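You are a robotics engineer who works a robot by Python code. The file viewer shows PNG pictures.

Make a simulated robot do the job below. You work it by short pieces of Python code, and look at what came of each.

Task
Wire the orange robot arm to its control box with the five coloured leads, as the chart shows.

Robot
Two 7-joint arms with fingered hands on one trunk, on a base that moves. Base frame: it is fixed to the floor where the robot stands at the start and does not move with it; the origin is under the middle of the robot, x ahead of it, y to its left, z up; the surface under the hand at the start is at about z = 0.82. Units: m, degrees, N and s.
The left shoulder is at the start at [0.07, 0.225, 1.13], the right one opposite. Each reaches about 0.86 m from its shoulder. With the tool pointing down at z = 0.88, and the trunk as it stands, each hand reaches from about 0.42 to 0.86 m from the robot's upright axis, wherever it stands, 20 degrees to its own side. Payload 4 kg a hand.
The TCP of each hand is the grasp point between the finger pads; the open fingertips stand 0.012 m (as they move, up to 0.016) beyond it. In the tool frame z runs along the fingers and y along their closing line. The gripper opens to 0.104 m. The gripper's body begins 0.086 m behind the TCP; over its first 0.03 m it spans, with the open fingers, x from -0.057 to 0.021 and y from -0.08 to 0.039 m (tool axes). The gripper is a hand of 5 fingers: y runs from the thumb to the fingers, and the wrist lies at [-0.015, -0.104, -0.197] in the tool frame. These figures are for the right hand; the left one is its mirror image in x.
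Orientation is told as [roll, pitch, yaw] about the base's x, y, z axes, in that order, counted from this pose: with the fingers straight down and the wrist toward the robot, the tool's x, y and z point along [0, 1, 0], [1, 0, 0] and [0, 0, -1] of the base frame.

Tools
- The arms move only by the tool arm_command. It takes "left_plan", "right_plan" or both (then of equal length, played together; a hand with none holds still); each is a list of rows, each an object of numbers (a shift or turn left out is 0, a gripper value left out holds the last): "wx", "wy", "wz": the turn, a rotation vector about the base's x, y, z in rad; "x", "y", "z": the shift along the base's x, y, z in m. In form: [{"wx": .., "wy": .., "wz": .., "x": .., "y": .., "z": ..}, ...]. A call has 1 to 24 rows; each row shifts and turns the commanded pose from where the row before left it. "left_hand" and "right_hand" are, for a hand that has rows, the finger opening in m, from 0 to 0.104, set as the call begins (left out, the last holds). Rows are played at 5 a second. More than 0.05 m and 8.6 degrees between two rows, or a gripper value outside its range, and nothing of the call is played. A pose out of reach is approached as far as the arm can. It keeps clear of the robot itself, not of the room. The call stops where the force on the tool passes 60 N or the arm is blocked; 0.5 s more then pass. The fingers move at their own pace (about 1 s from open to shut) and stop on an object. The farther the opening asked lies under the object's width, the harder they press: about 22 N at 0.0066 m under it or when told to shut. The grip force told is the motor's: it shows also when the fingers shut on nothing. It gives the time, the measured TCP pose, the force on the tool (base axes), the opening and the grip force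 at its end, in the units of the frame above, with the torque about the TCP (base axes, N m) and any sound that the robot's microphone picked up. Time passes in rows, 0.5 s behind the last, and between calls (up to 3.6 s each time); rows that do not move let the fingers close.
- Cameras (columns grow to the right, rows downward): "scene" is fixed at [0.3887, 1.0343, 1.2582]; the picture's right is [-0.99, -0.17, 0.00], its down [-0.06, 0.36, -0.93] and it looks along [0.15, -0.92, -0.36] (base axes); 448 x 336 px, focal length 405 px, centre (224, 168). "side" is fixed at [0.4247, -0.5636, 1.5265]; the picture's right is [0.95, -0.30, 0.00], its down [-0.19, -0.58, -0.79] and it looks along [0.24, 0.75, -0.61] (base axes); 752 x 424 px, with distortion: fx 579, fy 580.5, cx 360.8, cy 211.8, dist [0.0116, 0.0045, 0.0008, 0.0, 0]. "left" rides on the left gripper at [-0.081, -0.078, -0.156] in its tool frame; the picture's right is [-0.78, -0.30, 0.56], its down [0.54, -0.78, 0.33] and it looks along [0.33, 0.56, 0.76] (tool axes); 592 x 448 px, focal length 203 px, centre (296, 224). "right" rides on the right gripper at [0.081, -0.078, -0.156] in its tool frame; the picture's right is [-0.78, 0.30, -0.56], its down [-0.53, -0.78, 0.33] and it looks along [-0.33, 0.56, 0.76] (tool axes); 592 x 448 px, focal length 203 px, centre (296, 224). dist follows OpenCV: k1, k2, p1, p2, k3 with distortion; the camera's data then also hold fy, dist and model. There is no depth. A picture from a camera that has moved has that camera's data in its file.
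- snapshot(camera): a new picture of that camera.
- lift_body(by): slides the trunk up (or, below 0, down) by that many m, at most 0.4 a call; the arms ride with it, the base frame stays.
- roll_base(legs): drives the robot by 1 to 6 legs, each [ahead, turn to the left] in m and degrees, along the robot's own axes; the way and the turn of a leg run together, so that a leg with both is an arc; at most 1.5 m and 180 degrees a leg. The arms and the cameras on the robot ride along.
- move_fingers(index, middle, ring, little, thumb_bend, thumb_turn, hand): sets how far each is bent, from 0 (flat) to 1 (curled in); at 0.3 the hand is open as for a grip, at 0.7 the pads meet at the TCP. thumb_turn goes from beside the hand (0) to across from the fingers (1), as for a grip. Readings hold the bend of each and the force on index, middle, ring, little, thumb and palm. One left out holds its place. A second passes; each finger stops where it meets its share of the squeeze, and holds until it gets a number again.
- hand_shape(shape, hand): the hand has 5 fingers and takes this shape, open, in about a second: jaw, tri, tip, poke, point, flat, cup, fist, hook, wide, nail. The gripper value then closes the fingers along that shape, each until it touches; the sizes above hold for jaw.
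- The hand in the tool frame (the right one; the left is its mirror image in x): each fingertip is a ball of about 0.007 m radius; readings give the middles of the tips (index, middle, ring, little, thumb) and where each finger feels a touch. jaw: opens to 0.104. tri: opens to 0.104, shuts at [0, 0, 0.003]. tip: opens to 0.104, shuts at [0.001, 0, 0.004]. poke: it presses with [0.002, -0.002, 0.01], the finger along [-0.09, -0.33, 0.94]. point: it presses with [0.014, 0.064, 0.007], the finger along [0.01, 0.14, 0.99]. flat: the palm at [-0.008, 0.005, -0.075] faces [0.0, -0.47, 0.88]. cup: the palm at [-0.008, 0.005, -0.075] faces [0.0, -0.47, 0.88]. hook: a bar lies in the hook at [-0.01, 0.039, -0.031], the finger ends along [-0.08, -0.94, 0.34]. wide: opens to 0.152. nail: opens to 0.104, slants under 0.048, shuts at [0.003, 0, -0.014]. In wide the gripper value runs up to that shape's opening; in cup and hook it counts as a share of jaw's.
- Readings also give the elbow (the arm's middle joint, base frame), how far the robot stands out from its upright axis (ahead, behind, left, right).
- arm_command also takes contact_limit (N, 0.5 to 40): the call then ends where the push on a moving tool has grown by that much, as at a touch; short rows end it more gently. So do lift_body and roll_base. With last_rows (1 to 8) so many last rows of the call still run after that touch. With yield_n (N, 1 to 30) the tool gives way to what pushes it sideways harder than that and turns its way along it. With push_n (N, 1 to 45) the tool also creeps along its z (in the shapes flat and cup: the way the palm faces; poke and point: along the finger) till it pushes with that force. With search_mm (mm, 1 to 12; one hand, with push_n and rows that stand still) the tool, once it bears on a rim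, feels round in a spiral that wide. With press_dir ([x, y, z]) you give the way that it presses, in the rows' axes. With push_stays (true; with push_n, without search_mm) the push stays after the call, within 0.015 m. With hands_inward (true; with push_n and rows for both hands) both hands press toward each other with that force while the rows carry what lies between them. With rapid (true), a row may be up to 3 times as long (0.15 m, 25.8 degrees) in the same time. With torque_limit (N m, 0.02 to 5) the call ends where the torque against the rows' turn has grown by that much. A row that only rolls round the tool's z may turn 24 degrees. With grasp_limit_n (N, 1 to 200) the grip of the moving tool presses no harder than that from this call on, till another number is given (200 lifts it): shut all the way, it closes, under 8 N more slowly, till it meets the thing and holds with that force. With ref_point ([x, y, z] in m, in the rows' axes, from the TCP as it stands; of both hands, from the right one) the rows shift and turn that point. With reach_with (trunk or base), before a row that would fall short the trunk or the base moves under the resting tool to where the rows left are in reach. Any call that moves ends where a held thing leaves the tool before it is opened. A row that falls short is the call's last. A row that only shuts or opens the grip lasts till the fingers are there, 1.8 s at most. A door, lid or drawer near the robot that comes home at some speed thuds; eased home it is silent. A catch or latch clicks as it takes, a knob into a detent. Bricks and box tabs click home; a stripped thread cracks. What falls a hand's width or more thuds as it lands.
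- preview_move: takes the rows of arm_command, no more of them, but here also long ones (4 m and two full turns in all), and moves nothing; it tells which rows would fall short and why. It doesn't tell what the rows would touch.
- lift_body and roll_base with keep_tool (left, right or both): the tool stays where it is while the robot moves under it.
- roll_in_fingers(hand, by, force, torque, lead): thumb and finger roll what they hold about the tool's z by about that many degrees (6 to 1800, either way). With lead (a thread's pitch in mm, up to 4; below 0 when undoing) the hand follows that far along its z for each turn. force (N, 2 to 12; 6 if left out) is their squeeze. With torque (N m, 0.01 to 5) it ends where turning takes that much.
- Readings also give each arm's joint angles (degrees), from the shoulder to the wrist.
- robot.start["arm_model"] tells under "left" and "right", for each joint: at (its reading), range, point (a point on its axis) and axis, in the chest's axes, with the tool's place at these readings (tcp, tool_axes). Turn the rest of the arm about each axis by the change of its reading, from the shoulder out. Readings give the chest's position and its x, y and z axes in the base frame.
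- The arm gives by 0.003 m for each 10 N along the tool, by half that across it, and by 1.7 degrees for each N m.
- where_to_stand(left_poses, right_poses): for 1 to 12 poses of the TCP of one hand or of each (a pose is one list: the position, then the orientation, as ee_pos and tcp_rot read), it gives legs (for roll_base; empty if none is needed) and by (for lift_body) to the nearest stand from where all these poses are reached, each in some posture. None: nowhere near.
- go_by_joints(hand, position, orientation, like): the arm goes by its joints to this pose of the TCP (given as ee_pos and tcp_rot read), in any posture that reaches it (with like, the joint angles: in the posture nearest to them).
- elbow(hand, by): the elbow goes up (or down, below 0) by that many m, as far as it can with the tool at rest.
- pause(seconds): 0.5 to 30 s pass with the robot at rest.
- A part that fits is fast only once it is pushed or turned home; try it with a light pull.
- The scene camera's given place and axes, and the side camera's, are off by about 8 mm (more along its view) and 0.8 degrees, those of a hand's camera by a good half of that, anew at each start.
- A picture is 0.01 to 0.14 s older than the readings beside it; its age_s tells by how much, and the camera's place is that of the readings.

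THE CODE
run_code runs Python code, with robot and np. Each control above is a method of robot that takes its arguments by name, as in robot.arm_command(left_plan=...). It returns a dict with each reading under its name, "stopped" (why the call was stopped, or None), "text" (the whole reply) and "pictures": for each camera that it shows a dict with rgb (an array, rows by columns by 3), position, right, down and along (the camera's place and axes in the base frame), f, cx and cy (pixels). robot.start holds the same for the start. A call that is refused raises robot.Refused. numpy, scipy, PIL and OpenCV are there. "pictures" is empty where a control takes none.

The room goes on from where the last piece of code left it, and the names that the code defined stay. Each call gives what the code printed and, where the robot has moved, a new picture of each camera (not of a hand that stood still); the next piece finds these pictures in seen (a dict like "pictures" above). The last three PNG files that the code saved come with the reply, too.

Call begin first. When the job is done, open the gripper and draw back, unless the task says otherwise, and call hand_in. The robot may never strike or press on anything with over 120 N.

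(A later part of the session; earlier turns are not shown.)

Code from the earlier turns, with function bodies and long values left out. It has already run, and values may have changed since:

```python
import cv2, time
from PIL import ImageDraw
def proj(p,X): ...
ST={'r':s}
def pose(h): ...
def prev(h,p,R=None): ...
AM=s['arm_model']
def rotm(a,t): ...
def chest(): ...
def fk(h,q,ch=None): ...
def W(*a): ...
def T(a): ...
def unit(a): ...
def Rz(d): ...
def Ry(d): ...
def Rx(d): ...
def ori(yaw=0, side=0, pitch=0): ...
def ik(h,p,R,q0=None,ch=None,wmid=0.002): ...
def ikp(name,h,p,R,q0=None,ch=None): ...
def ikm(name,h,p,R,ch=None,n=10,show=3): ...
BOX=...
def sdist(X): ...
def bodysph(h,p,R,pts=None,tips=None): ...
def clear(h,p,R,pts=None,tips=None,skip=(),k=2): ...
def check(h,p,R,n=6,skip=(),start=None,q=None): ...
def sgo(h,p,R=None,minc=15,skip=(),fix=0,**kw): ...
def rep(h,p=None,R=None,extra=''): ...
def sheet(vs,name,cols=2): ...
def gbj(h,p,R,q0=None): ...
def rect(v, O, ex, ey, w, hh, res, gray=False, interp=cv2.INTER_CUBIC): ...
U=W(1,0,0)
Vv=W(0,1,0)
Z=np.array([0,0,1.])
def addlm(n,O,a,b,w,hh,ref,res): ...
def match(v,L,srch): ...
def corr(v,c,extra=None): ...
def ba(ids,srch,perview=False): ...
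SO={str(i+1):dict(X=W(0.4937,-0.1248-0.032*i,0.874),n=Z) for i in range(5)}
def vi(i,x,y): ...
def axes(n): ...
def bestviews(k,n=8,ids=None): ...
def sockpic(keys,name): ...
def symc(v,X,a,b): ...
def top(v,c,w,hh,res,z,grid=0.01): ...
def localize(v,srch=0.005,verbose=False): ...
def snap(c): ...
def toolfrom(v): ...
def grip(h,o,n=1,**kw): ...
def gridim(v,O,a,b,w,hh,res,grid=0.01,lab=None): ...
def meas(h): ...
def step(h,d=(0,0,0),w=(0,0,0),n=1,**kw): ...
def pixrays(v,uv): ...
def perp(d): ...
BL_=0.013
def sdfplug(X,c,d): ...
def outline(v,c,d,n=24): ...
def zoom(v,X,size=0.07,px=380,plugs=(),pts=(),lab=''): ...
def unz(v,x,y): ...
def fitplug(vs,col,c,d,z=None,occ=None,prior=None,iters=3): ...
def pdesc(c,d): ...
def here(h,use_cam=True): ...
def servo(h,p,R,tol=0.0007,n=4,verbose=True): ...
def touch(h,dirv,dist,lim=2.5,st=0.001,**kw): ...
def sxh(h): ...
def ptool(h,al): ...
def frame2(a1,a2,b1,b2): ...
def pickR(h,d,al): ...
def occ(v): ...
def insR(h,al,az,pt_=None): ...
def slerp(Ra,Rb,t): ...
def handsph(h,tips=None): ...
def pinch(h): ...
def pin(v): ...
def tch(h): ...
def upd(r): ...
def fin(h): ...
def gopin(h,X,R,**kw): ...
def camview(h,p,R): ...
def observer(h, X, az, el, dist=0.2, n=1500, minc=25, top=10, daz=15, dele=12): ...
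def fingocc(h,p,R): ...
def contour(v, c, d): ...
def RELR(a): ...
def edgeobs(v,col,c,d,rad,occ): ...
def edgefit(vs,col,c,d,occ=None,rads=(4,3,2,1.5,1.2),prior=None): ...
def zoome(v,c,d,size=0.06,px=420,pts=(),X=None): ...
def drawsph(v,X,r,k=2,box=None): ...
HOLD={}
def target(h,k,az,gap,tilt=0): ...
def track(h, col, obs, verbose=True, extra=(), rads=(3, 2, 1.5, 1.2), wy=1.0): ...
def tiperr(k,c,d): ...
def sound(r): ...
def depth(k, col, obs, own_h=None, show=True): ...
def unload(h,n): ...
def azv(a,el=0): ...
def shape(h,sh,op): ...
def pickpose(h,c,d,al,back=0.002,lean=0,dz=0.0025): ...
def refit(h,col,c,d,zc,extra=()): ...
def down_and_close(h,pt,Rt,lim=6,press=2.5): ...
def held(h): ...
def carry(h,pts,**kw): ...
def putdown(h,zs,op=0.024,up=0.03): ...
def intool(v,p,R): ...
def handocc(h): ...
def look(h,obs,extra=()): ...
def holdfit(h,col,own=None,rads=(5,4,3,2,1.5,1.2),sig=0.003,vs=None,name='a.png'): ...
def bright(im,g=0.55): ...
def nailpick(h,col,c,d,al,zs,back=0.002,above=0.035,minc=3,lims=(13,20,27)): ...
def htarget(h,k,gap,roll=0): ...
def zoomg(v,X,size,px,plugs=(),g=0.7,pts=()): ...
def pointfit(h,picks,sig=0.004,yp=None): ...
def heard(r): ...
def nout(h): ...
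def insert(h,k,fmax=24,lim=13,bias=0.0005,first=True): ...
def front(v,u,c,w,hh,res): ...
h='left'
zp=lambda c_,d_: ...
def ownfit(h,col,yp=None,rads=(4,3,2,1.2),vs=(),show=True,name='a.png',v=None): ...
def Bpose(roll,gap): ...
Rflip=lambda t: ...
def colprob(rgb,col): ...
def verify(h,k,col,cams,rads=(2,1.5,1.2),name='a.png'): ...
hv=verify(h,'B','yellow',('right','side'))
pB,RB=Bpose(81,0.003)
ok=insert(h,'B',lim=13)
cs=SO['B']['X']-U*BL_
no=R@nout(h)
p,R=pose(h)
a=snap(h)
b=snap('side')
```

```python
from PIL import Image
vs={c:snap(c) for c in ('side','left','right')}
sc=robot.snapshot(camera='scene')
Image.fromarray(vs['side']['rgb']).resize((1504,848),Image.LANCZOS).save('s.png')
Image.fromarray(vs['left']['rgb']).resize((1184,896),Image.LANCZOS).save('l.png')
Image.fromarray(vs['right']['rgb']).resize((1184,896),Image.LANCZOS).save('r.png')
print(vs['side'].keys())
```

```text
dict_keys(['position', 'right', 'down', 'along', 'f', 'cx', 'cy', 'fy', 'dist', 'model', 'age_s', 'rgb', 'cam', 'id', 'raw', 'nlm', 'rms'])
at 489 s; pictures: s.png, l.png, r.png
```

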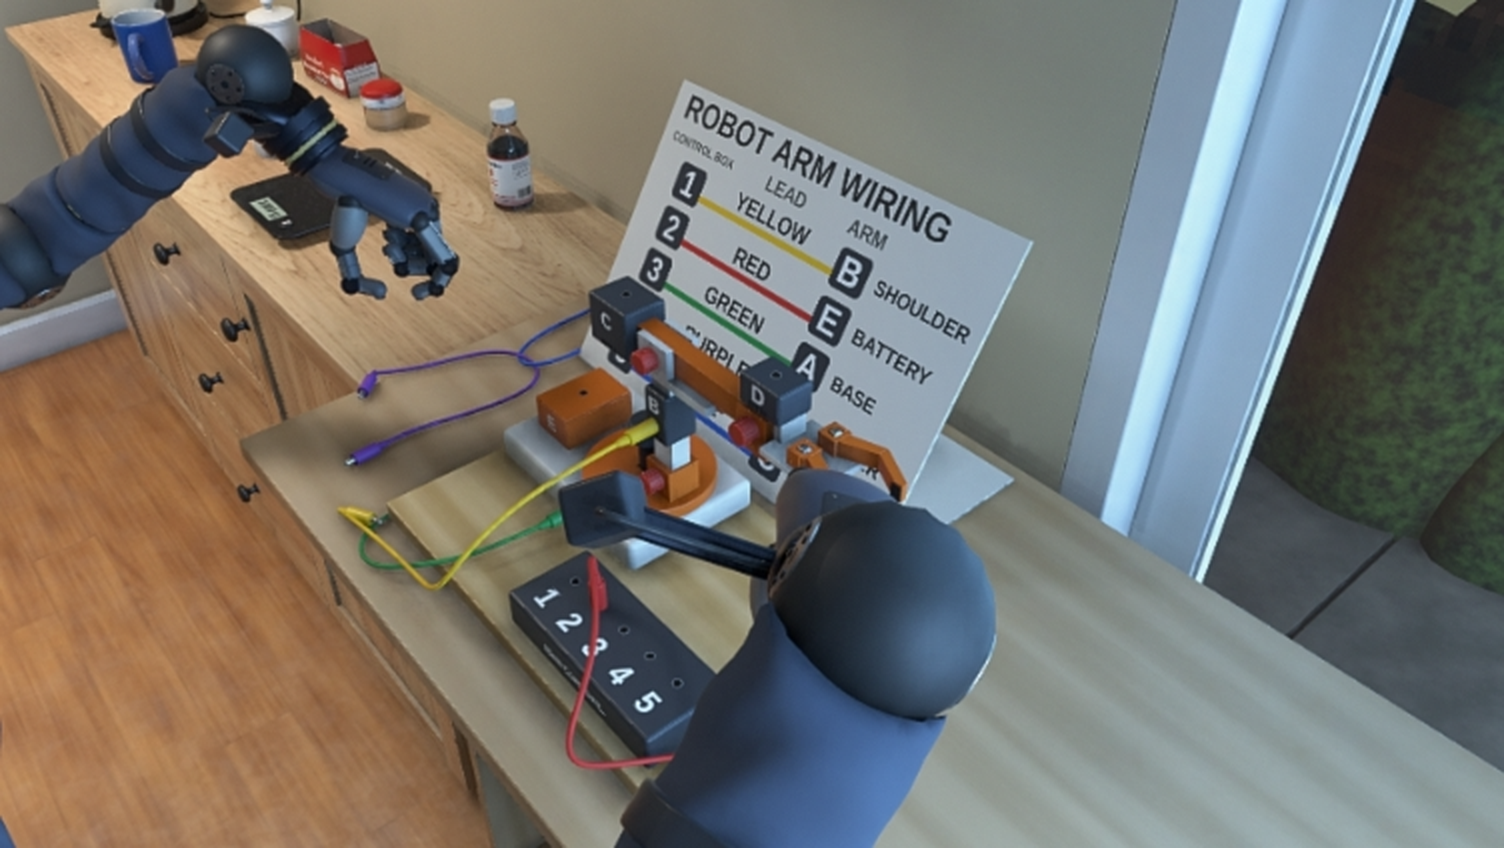

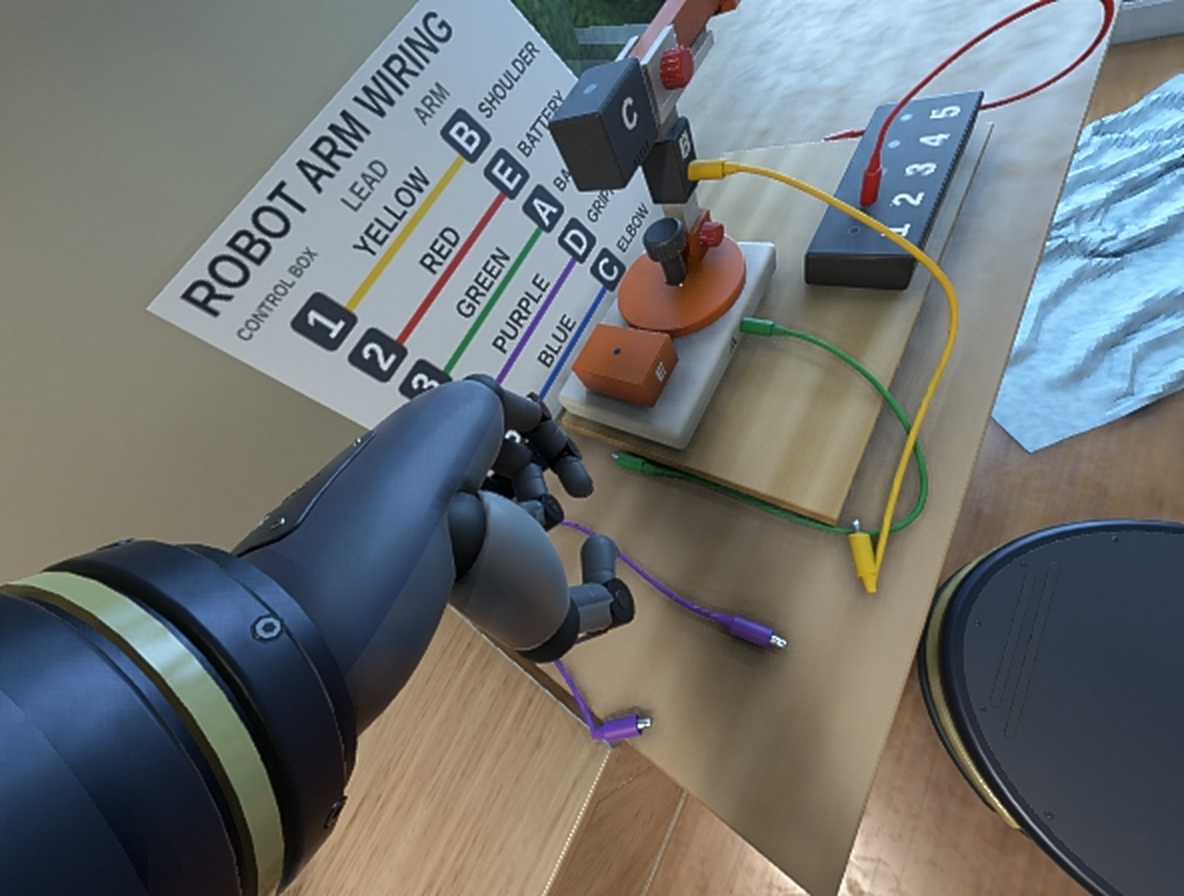

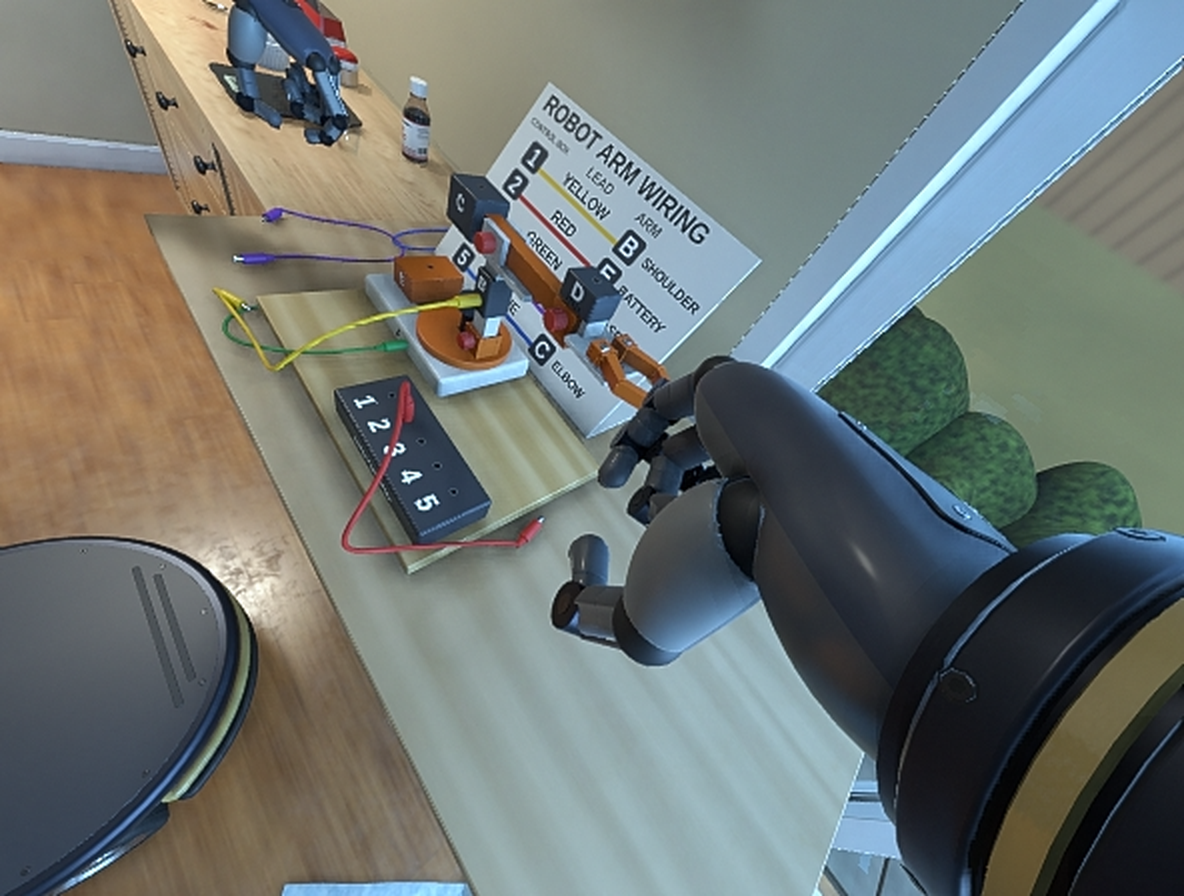

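```python
from scipy import ndimage as ndi
def cmask(v,col):
    im=v['rgb'].astype(float); im=im*np.array(v.get('wb',[1,1,1])); r,g,b=im[...,0],im[...,1],im[...,2]; s=r+g+b+30
    sc={'yellow':(np.minimum(r,g)-b)/s-0.5*np.abs(r-g-0.1*r)/s,'green':(g-np.maximum(r,0.8*b))/s,'red':(r-1.0*np.maximum(g,b)-1.5*np.maximum(g-b,0))/s,'purple':(np.minimum(r*1.4,b)-g*1.3)/s,'blue':(b-np.maximum(r*1.6,g))/s}[col]
    k=cv2.getStructuringElement(cv2.MORPH_ELLIPSE,(15,15))
    th=cv2.morphologyEx(sc.astype(np.float32),cv2.MORPH_TOPHAT,k)
    return (th>0.055)&(sc>{'yellow':0.12,'green':0.045,'red':0.06,'purple':0.02,'blue':0.1}[col])
ims=[]
for c in ('side','left','right'):
    v=vs[c]; o=(v['rgb']*0.25).astype(np.uint8)
    for col,rgb in dict(yellow=(255,255,0),green=(0,255,0),red=(255,0,0),purple=(255,0,255),blue=(0,128,255)).items(): o[cmask(v,col)]=rgb
    ims.append(Image.fromarray(o))
sheet(ims,'a.png',2)
```

```text
at 489 s; pictures: a.png
```

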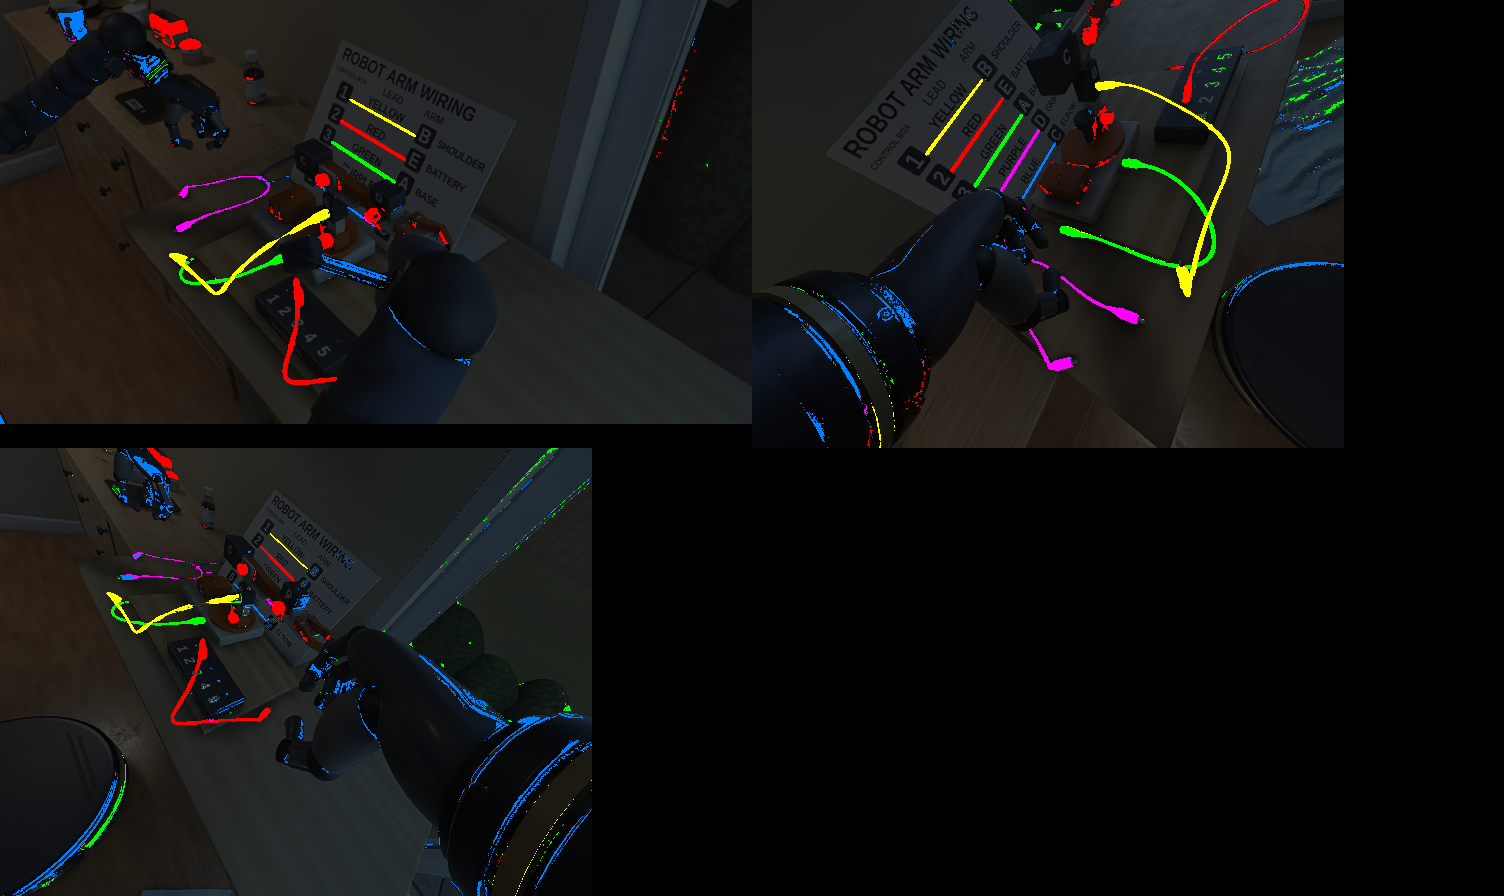

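```python
RGB=dict(yellow=(255,255,0),green=(0,255,0),red=(255,60,60),purple=(255,0,255),blue=(0,128,255))
def WW(P): return P[:,0:1]*U+P[:,1:2]*Vv+P[:,2:3]*Z
def carve(views,col,box=(0.33,0.72,-0.42,0.32,0.82,1.2),res=0.002,thr=0.0022):
    # coarse to fine voxel carving; returns table-frame points
    DT=[ndi.distance_transform_edt(~cmask(v,col)) for v in views]
    r=res*4; P=np.stack(np.meshgrid(*[np.arange(box[2*i]+r/2,box[2*i+1],r) for i in range(3)],indexing='ij'),-1).reshape(-1,3)
    while True:
        X=WW(P); ok=np.ones(len(P),bool); cnt=np.zeros(len(P))
        for v,D in zip(views,DT):
            dep=(X-v['position'])@v['along']; uv=proj(v,X); ins=(dep>0.02)&(uv[:,0]>0)&(uv[:,0]<D.shape[1]-1)&(uv[:,1]>0)&(uv[:,1]<D.shape[0]-1)
            d=ndi.map_coordinates(D,[uv[:,1]-0.5,uv[:,0]-0.5],order=1,mode='nearest')*dep/v['f']
            ok&=(~ins)|(d<(r*0.9 if r>res*1.1 else thr*0.4)); cnt+=ins
        P=P[ok&(cnt>=2)]
        if r<res*1.1: return P
        r/=2; P=(P[:,None]+np.array([[a,b,c] for a in(-1,1) for b in(-1,1) for c in(-1,1)])*r/2).reshape(-1,3)
def plot3(clouds,name='a.png',ur=(0.33,0.75),vr=(-0.40,0.32),zr=(0.8,1.2),k=1500,hands=()):
    w=int((vr[1]-vr[0])*k); h1=int((ur[1]-ur[0])*k); h2=int((zr[1]-zr[0])*k)
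    im=Image.new('RGB',(w+h2,h1+h2),(25,25,25)); d=ImageDraw.Draw(im)
    ft=lambda p:((vr[1]-p[1])*k,(ur[1]-p[0])*k); ff=lambda p:((vr[1]-p[1])*k,h1+(zr[1]-p[2])*k); fs=lambda p:(w+(p[2]-zr[0])*k,(ur[1]-p[0])*k)
    for x in np.arange(-0.4,0.33,0.05): d.line([ft((ur[0],x,0)),ft((ur[1],x,0))],fill=(45,45,45)); d.line([ff((0,x,zr[0])),ff((0,x,zr[1]))],fill=(45,45,45)); d.text((ft((0,x,0))[0]+2,2),'%.2f'%x,fill=(200,200,200))
    for x in np.arange(0.35,0.9,0.05):
        if x<ur[1]: d.line([(0,ft((x,0,0))[1]),(w+h2,ft((x,0,0))[1])],fill=(45,45,45)); d.text((2,ft((x,0,0))[1]-10),'%.2f'%x,fill=(200,200,200))
    for x in np.arange(0.8,zr[1],0.05): d.line([ff((0,vr[0],x)),ff((0,vr[1],x))],fill=(45,45,45)); d.text((2,ff((0,0,x))[1]-10),'%.2f'%x,fill=(200,200,200)); d.line([fs((ur[0],0,x)),fs((ur[1],0,x))],fill=(45,45,45)); d.text((fs((0,0,x))[0]+2,2),'%.2f'%x,fill=(200,200,200))
    for kk,b in BOX.items():
        if kk in('wall','cab','bottle','gplug'): continue
        lo=np.maximum(b[0::2],[ur[0],vr[0],zr[0]]); hi=np.minimum(b[1::2],[ur[1],vr[1],zr[1]])
        for f in(ft,ff,fs):
            a_,b_=f(lo),f(hi); d.rectangle([min(a_[0],b_[0]),min(a_[1],b_[1]),max(a_[0],b_[0]),max(a_[1],b_[1])],outline=(110,110,110))
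    for kk,s in SO.items():
        for f in(ft,ff,fs): q=f(T(s['X'])); d.ellipse([q[0]-3,q[1]-3,q[0]+3,q[1]+3],outline=(255,255,255)); d.text((q[0]+4,q[1]),str(kk))
    for X,r in hands:
        for x,rr in zip(T(X),r):
            for f in(ft,ff,fs): q=f(x); d.ellipse([q[0]-rr*k,q[1]-rr*k,q[0]+rr*k,q[1]+rr*k],outline=(0,170,170))
    for col,P in clouds.items():
        for p in P:
            for f in(ft,ff,fs): q=f(p); d.ellipse([q[0]-1,q[1]-1,q[0]+1,q[1]+1],fill=RGB[col])
    im.save(name)
CL={col:carve(list(vs.values()),col) for col in('yellow','green','purple')}
CL['red']=carve([vs['left'],vs['right']],'red',box=(0.33,0.57,-0.42,-0.1,0.82,1.0))
print({k:len(v) for k,v in CL.items()}); plot3(CL,zr=(0.8,1.1))
```

```text
{'yellow': 4808, 'green': 2424, 'purple': 1478, 'red': 2266}
at 489 s; pictures: a.png
```

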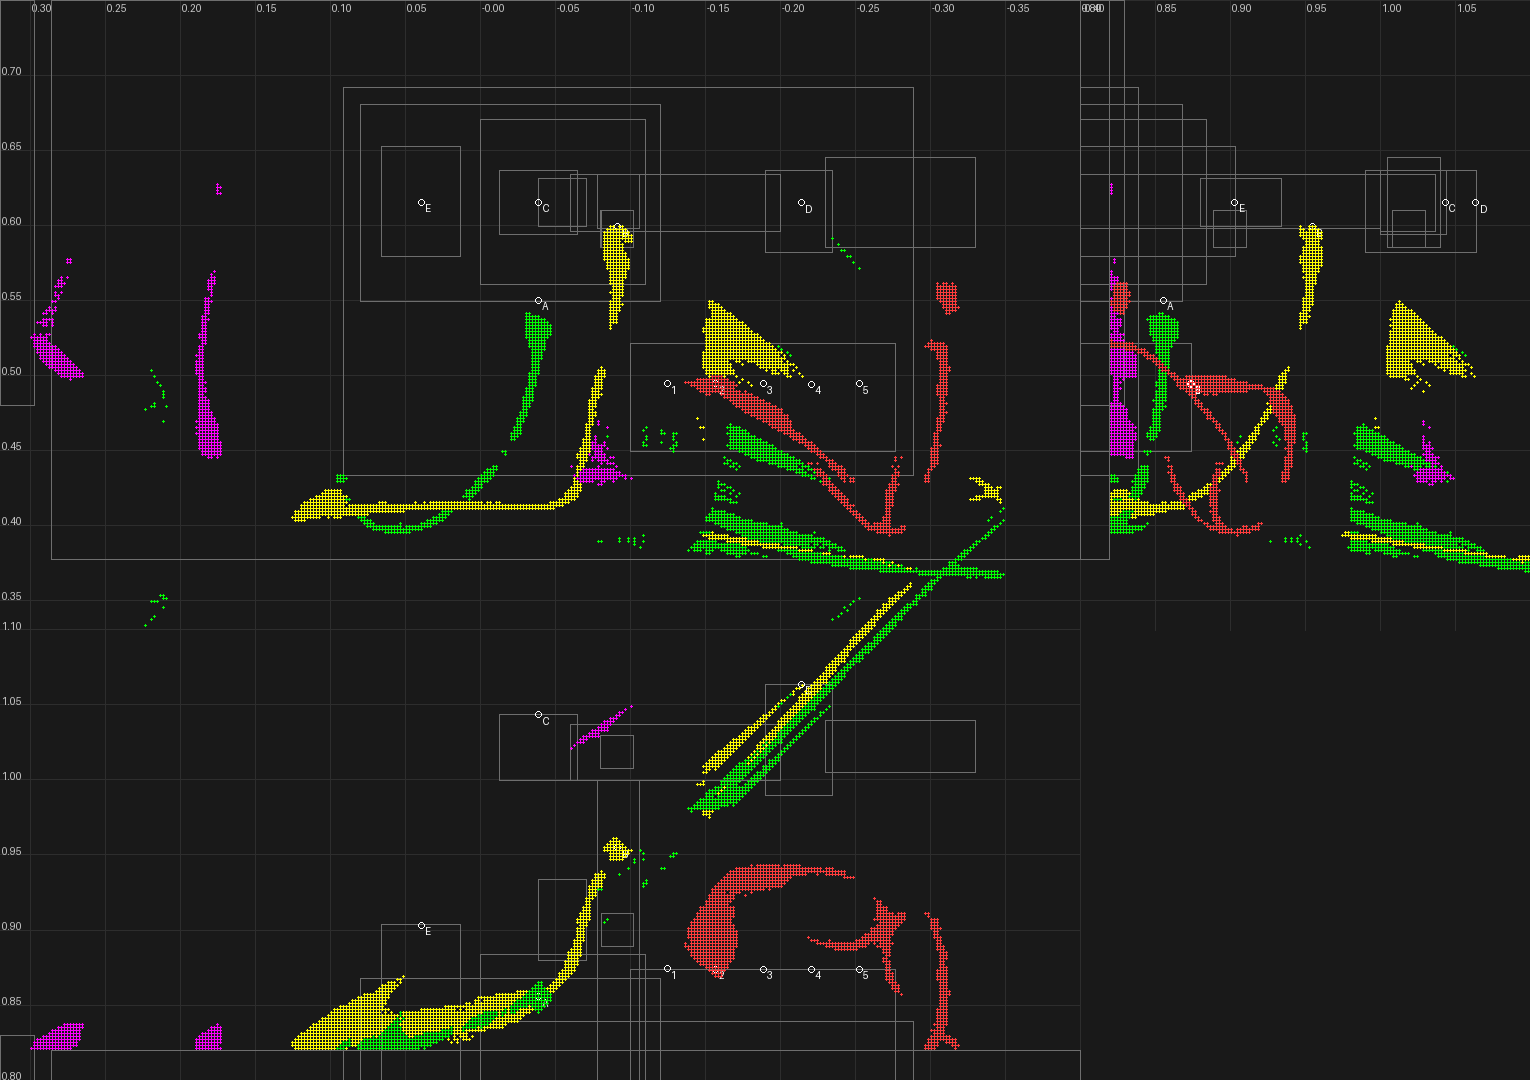

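```python
c0=W(0.415,0.10,0.828); d0=unit(azv(-65,10))
c,d,info=edgefit(list(vs.values()),'yellow',c0,d0); print(pdesc(c,d),info)
sheet([zoome(v,c,d,0.1,450) for v in vs.values()],'a.png',3)
Y1=(c,d)
for hh,al,az in [('left',-70,-65),('left',-90,-65),('left',-55,-50),('left',-70,-50),('left',-70,40),('left',90,-65),('left',90,0),('left',90,25),('right',-80,-65),('right',-80,25)]:
    p,R=pickpose(hh,c,azv(az,0),al)
    q,e,mg,pts=ik(hh,p,R); print(hh,al,az,q.round(0),round(e,1),round(mg),clear(hh,p,R,pts,skip=('tip',),k=3))
```

```text
c [0.4147 0.1031 0.8252] d [ 0.487 -0.871  0.056] az -60.8 el 3.2 n [54, 55, 55] med 0.20 tipsd 0.41mm angsd 1.0 bias [-0.07 -0.36 -0.24]
left -70 -65 [  62.   43.  -75.  101.  110.  -80. -110.] 0.0 35 [(3, 'table', 'index'), (14, 'board', 'c_mid'), (99, 'base', 'thumb')]
left -90 -65 [ 73.  34. -88.  93. 113. -88. -97.] 0.0 27 [(3, 'table', 'index'), (5, 'board', 'c_ring'), (79, 'base', 'heel')]
left -55 -50 [  40.   50.  -53.  112.  101.  -67. -108.] 0.0 32 [(2, 'table', 'index'), (17, 'board', 'c_mid'), (103, 'counter', 'cam')]
left -70 -50 [ 54.  46. -67. 107. 103. -74. -96.] 0.0 37 [(3, 'table', 'index'), (13, 'board', 'c_mid'), (107, 'base', 'c_little')]
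left -70 40 [ 38.  45. -63. 136.  23. -78.  20.] 0.0 8 [(-7, 'board', 'index'), (3, 'table', 'index'), (92, 'base', 'c_little')]
left 90 -65 [  68.   33.  -94.  130.   33. -109.  117.] 0.0 6 [(3, 'table', 'index'), (19, 'board', 'index'), (91, 'base', 'index')]
left 90 0 [  80.   19. -100.  105.   77. -115.  172.] 19.9 0 [(3, 'table', 'index'), (13, 'board', 'thumb'), (90, 'Cbox', 'cam')]
left 90 25 [ 116.   -7. -147.   94.  135.  -74.  172.] 18.2 0 [(-5, 'board', 'thumb'), (3, 'table', 'index'), (70, 'E', 'cam')]
right -80 -65 [  78.    3. -102.  109.   37.  -88.   83.] 0.0 26 [(3, 'table', 'index'), (7, 'board', 'c_mid'), (34, 'cab', 'fore')]
right -80 25 [ 63.  16. -79.  97.  82. -62. -44.] 0.0 39 [(-22, 'cab', 'fore'), (-6, 'board', 'thumb'), (3, 'table', 'index')]
at 489 s; pictures: a.png
```

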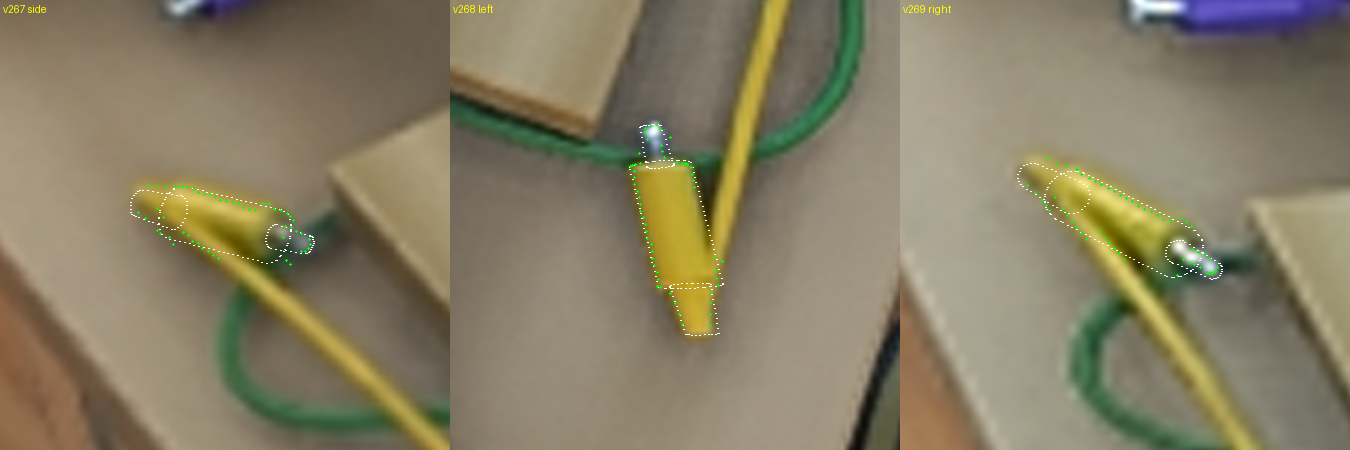

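```python
h='left'; g='right'
upd(robot.hand_shape(shape='poke',hand=h)); print(ST['r'][h+'_fingertips'],ST['r'][h+'_opening'])
PK=np.array(ST['r'][h+'_fingertips'][0])
Rp=ori(-30,0,0)
def pk(X,R): return X-R@PK
sgo(h,pk(W(0.414,0.077,0.90),Rp),Rp,minc=10,skip=('tip',))
sgo(h,pk(W(0.414,0.077,0.855),Rp),Rp,minc=-5,skip=('tip',),step=0.015)
a=snap(h); s=snap('side'); o=snap(g); p,R=toolfrom(a); print(T(p+R@PK),a['nlm'])
X=W(0.414,0.09,0.826)
sheet([top(a,(0.42,0.10),0.12,0.12,0.00025,0.826),zoom(s,X,0.14,480,pts=[p+R@PK]),zoom(o,X,0.14,480,pts=[p+R@PK])],'a.png',3)
```

```text
[[-0.001, 0.0066, 0.0053], [0.0092, -0.0032, -0.0452], [0.0252, -0.0071, -0.0527], [0.0387, -0.0085, -0.0542], [-0.012, 0.0011, -0.0396]] 0.0
left T [0.4091 0.0815 0.9071] err [0.3 0.3 1.8] 0.4deg F [ 0.4  0.7 -0.4] open 0.0 grip 0.0 q [ 45  36 -47 138  42 -98  43] [(69, 'board', 'mid'), (88, 'table', 'mid'), np.float64(1.0)]
left T [0.4096 0.0812 0.8585] err [ 0.8 -0.  -1.8] 0.2deg F [-0.1  0.9 -0.2] open 0.0 grip 0.0 q [ 38  38 -51 136  35 -90  41] [(24, 'board', 'mid'), (43, 'table', 'mid'), np.float64(1.0)]
[0.4147 0.0757 0.8545] 18
at 493 s; pictures: scene, left, side, a.png
```

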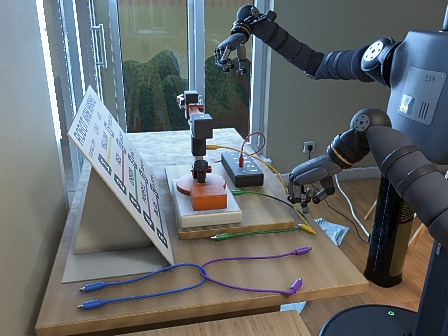

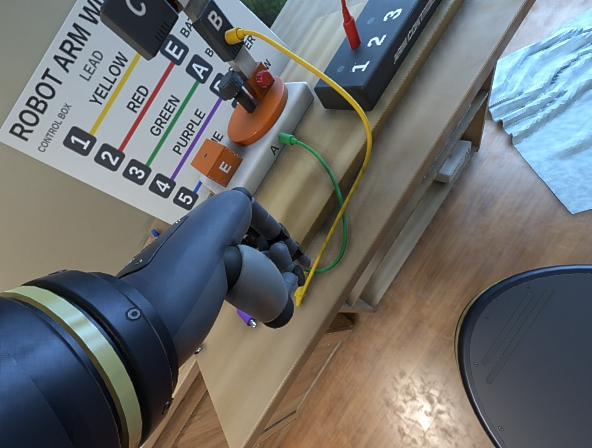

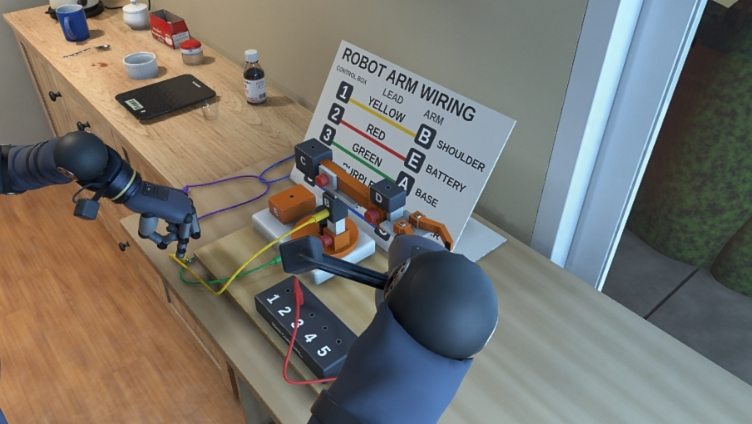

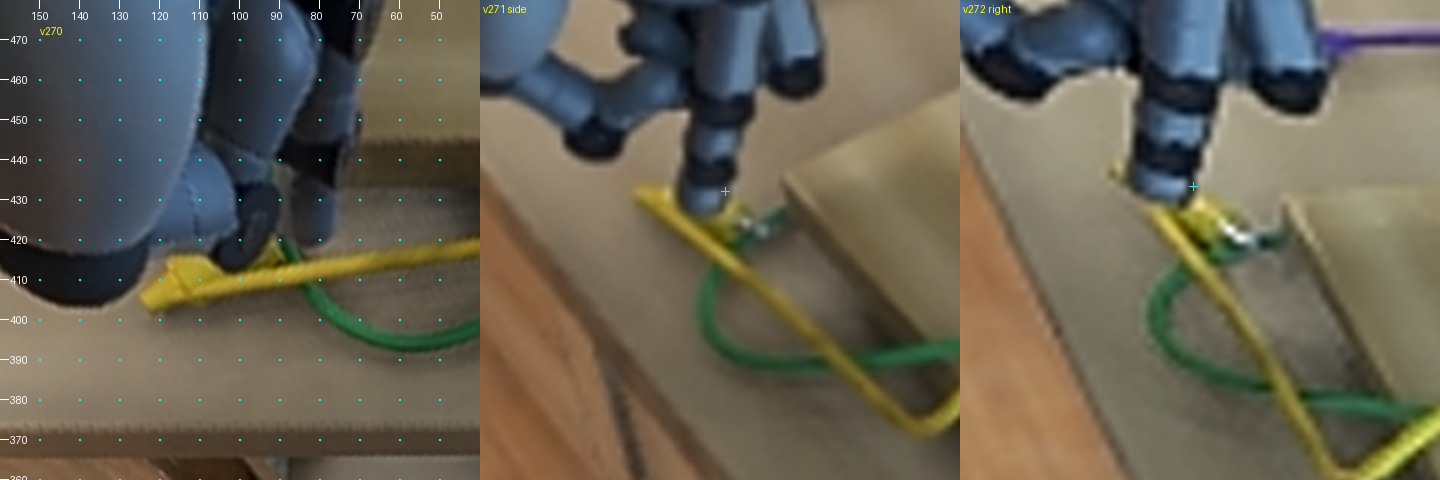

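```python
upd(robot.pause(seconds=0.5)); PK=np.array(ST['r'][h+'_fingertips'][0]); print(PK)
servo(h,pk(W(0.417,0.076,0.845),Rp),Rp)
a=snap(h); s=snap('side'); o=snap(g); p,R=toolfrom(a); print(T(p+R@PK),a['nlm'])
X=W(0.414,0.09,0.826)
sheet([top(a,(0.42,0.10),0.12,0.12,0.00025,0.826),zoom(s,X,0.14,480,pts=[p+R@PK]),zoom(o,X,0.14,480,pts=[p+R@PK])],'a.png',3)
```

```text
[-0.0017 -0.0004  0.0031]
servo left left over mm [-0.5 -0.1 -0. ] deg 0.1 lm 17
[0.4175 0.0761 0.845 ] 17
at 495 s; pictures: scene, left, side, a.png
```

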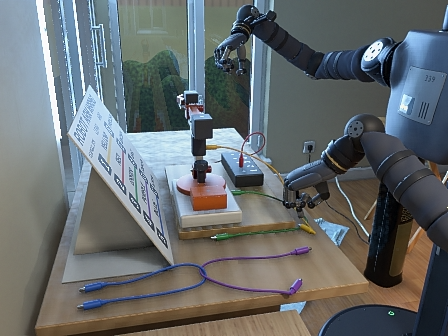

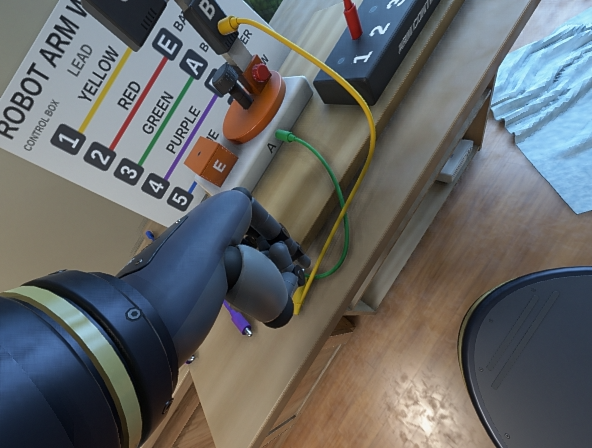

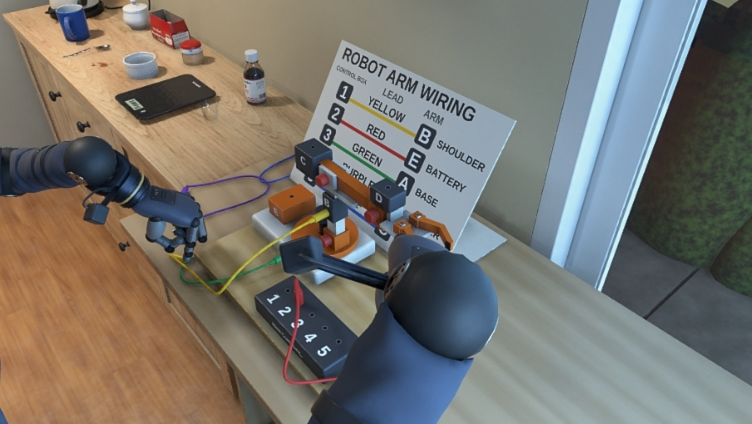

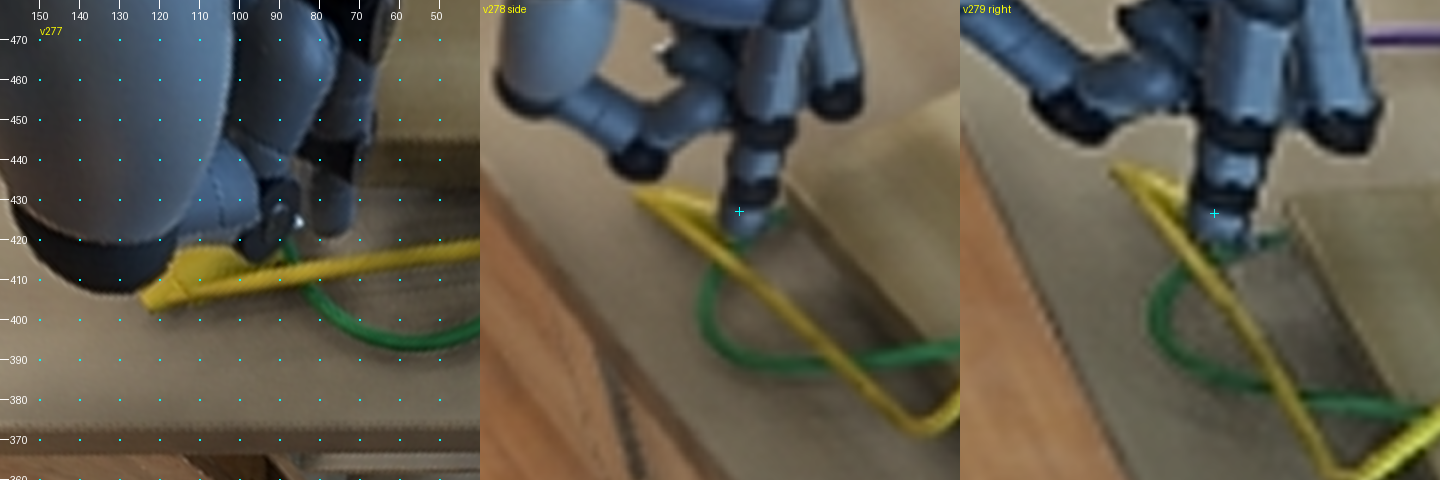

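```python
def fpath(h,pts,st=0.004,lim=4):
    p,R=here(h); X=p+R@PK; rows=[]
    for P in pts:
        D=P-X; n=max(1,int(np.ceil(np.linalg.norm(D)/st))); rows+=[dict(x=D[0]/n,y=D[1]/n,z=D[2]/n)]*n; X=P
    for i in range(0,len(rows),24):
        r=upd(robot.arm_command(**{h+'_plan':rows[i:i+24]},contact_limit=lim))
        if r['stopped']: print(r['stopped']); break
    p,R=here(h); print('finger',T(p+R@PK),'F',T(r[h+'_wrist_force']).round(1),r[h+'_finger forces'])
def peek(c,z=0.826,size=0.14,g=None):
    g='right' if h=='left' else 'left'
    a=snap(h); s=snap('side'); o=snap(g); X=W(c[0],c[1],z)
    sheet([top(a,c,size,size,size/480,z),zoom(s,X,size,480),zoom(o,X,size,480)],'a.png',3); return a,s,o
fpath(h,[W(0.4165,0.076,0.8325),W(0.412,0.087,0.8325),W(0.416,0.099,0.8315)])
peek((0.42,0.11));
```

```text
finger [0.4163 0.1    0.831 ] F [-0.1  0.3 -0.3] [0.0, 0.0, 0.0, 0.0, 0.0, 0.0]
at 497 s; pictures: scene, left, side, a.png
```

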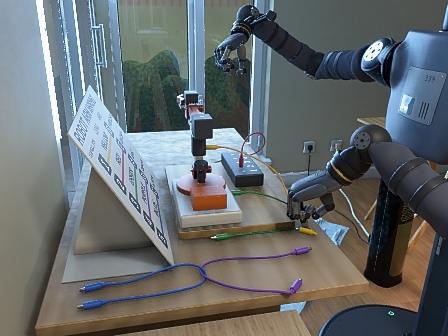

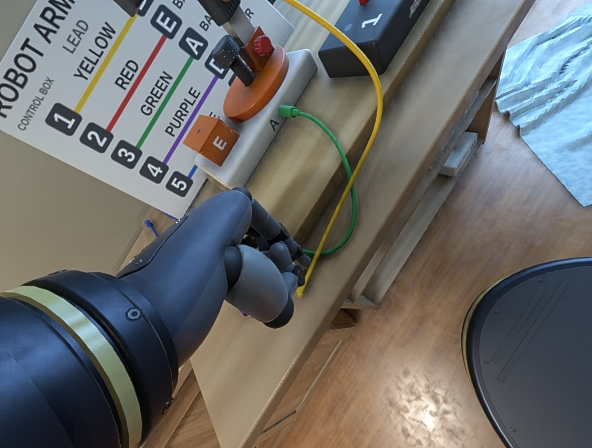

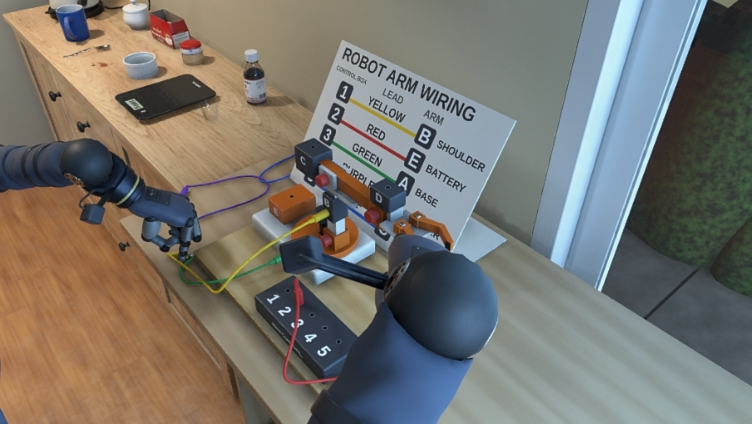

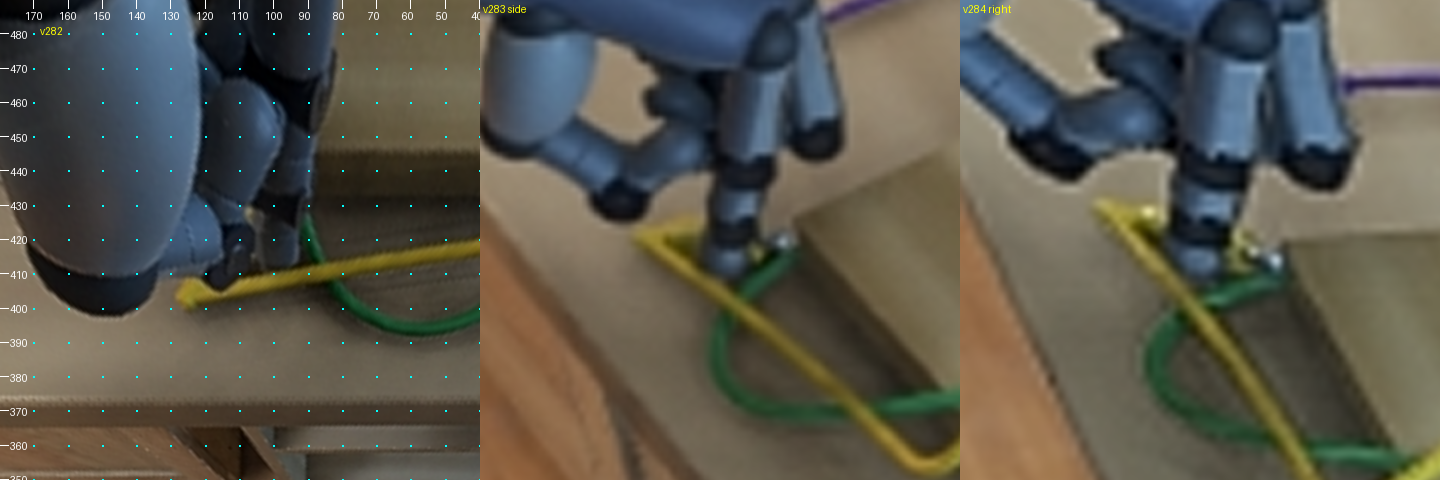

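```python
fpath(h,[W(0.419,0.110,0.830),W(0.428,0.120,0.829),W(0.432,0.130,0.829)])
peek((0.42,0.13));
```

```text
finger [0.4311 0.1301 0.8294] F [-0.9  0.  -0.5] [0.1, 0.0, 0.0, 0.0, 0.0, 0.1]
at 501 s; pictures: scene, left, side, a.png
```

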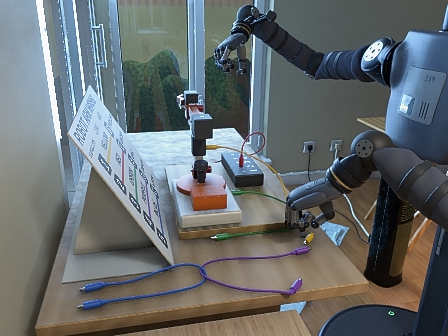

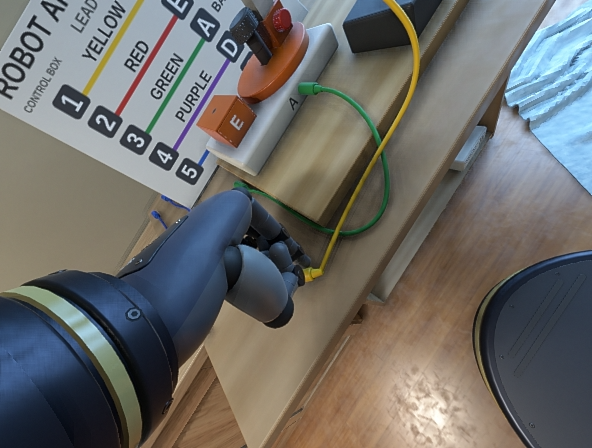

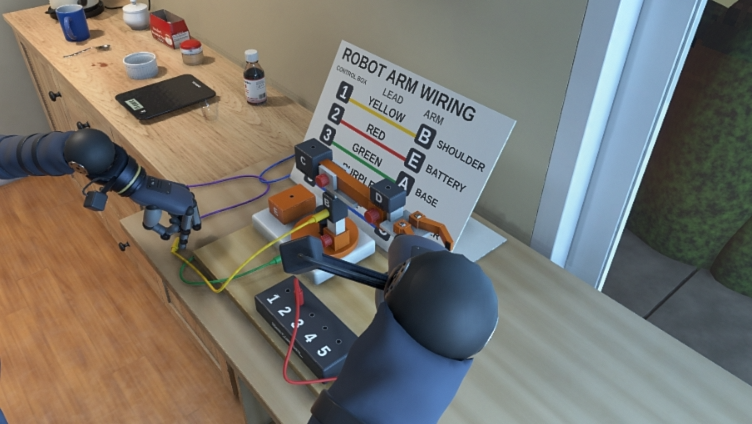

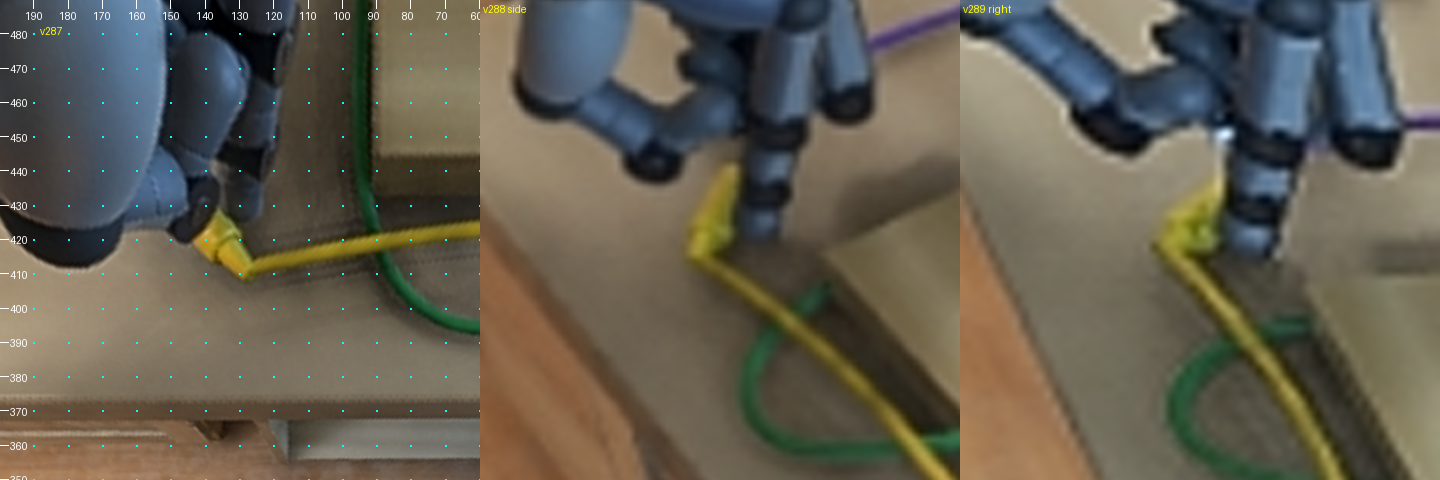

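```python
N=W(0.412,0.128,0.826)
qs=None
for al,az in [(68,135),(68,120),(68,105),(68,90),(68,75),(68,60),(68,45),(55,120),(55,105),(55,90),(-50,45),(-50,70)]:
    d=azv(az,0); p,R=pickpose(h,N+d*0.023,d,al)
    q,e,mg,pts=ik(h,p,R,qs if al>0 and qs is not None else [62,43,-75,101,110,-80,-110]); qs=q
    print(al,az,q.round(0),round(e,1),round(mg),clear(h,p,R,pts,skip=('tip',),k=3))
print(AM[h]['range'])
```

```text
68 135 [ 78.  35. -94.  90. 121. -92. -75.] 0.0 23 [(10, 'table', 'mid'), (14, 'board', 'little'), (81, 'base', 'palm')]
68 120 [  83.   30. -101.   87.  122.  -96.  -86.] 0.0 19 [(10, 'table', 'mid'), (22, 'board', 'little'), (70, 'E', 'flange')]
68 105 [  87.   24. -107.   87.  121.  -99.  -97.] 0.0 16 [(10, 'table', 'mid'), (33, 'board', 'little'), (66, 'E', 'flange')]
68 90 [  91.   20. -113.   88.  119. -101. -108.] 0.0 14 [(10, 'table', 'mid'), (42, 'board', 'thumb'), (57, 'Cbox', 'wrist')]
68 75 [  94.   16. -117.   91.  115. -101. -117.] 0.0 14 [(10, 'table', 'mid'), (36, 'board', 'thumb'), (60, 'Cbox', 'wrist')]
68 60 [  97.   13. -120.   95.  110. -101. -126.] 0.0 14 [(10, 'table', 'mid'), (30, 'board', 'thumb'), (79, 'Cbox', 'wrist')]
68 45 [  99.   11. -122.  100.  104. -100. -134.] 0.0 15 [(10, 'table', 'mid'), (24, 'board', 'thumb'), (102, 'base', 'thumb')]
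55 120 [  84.   21. -107.   78.  126. -103.  -82.] 0.0 12 [(7, 'table', 'mid'), (14, 'board', 'little'), (37, 'E', 'wrist')]
55 105 [  88.   16. -114.   79.  124. -105.  -93.] 0.0 10 [(7, 'table', 'mid'), (27, 'board', 'little'), (36, 'Cbox', 'wrist')]
55 90 [  91.   12. -118.   82.  120. -105. -102.] 0.0 10 [(7, 'table', 'mid'), (34, 'board', 'thumb'), (37, 'Cbox', 'wrist')]
-50 45 [ 29.  40. -62. 140.  -3. -91.  12.] 0.0 4 [(10, 'table', 'index'), (14, 'board', 'index'), (104, 'base', 'ring')]
-50 70 [  16.   18.  -51.  133.  -27. -110.    6.] 0.0 5 [(10, 'table', 'index'), (16, 'board', 'index'), (104, 'base', 'mid')]
[[-66.0, 170.0], [-23.0, 147.0], [-147.0, 147.0], [2.0, 144.0], [-164.0, 164.0], [-115.0, 115.0], [-172.0, 172.0]]
at 501 s; pictures: none, as the robot has not moved
```

```python
step(h,Z*0.02+azv(-45,0)*0.004,n=3)
sgo(h,W(0.46,0.16,0.95),ori(-70,0,0),minc=5,skip=('tip',))
shape(h,'nail',0.022)
vv=[snap(h),snap('side'),snap(g)]
c,d,info=edgefit(vv,'yellow',N+azv(45,0)*0.023,azv(45,0),rads=(6,4,3,2,1.2)); print(pdesc(c,d),info); Y1=(c,d)
sheet([zoome(v,c,d,0.1,450) for v in vv],'a.png',3)
```

```text
left T [0.4597 0.1603 0.9473] err [-0.3  0.3 -2.7] 0.6deg F [ 0.3 -0.1  0.4] open 0.0 grip 0.0 q [ 52  52 -39 117  88 -81 -16] [(44, 'board', 'index'), (53, 'table', 'mid'), np.float64(0.17)]
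c [0.4317 0.1343 0.8261] d [ 0.189  0.98  -0.063] az 79.1 el -3.6 n [62, 62, 60] med 0.14 tipsd 0.55mm angsd 1.8 bias [-0.53 -0.3  -0.16]
at 508 s; pictures: scene, left, side, a.png
```

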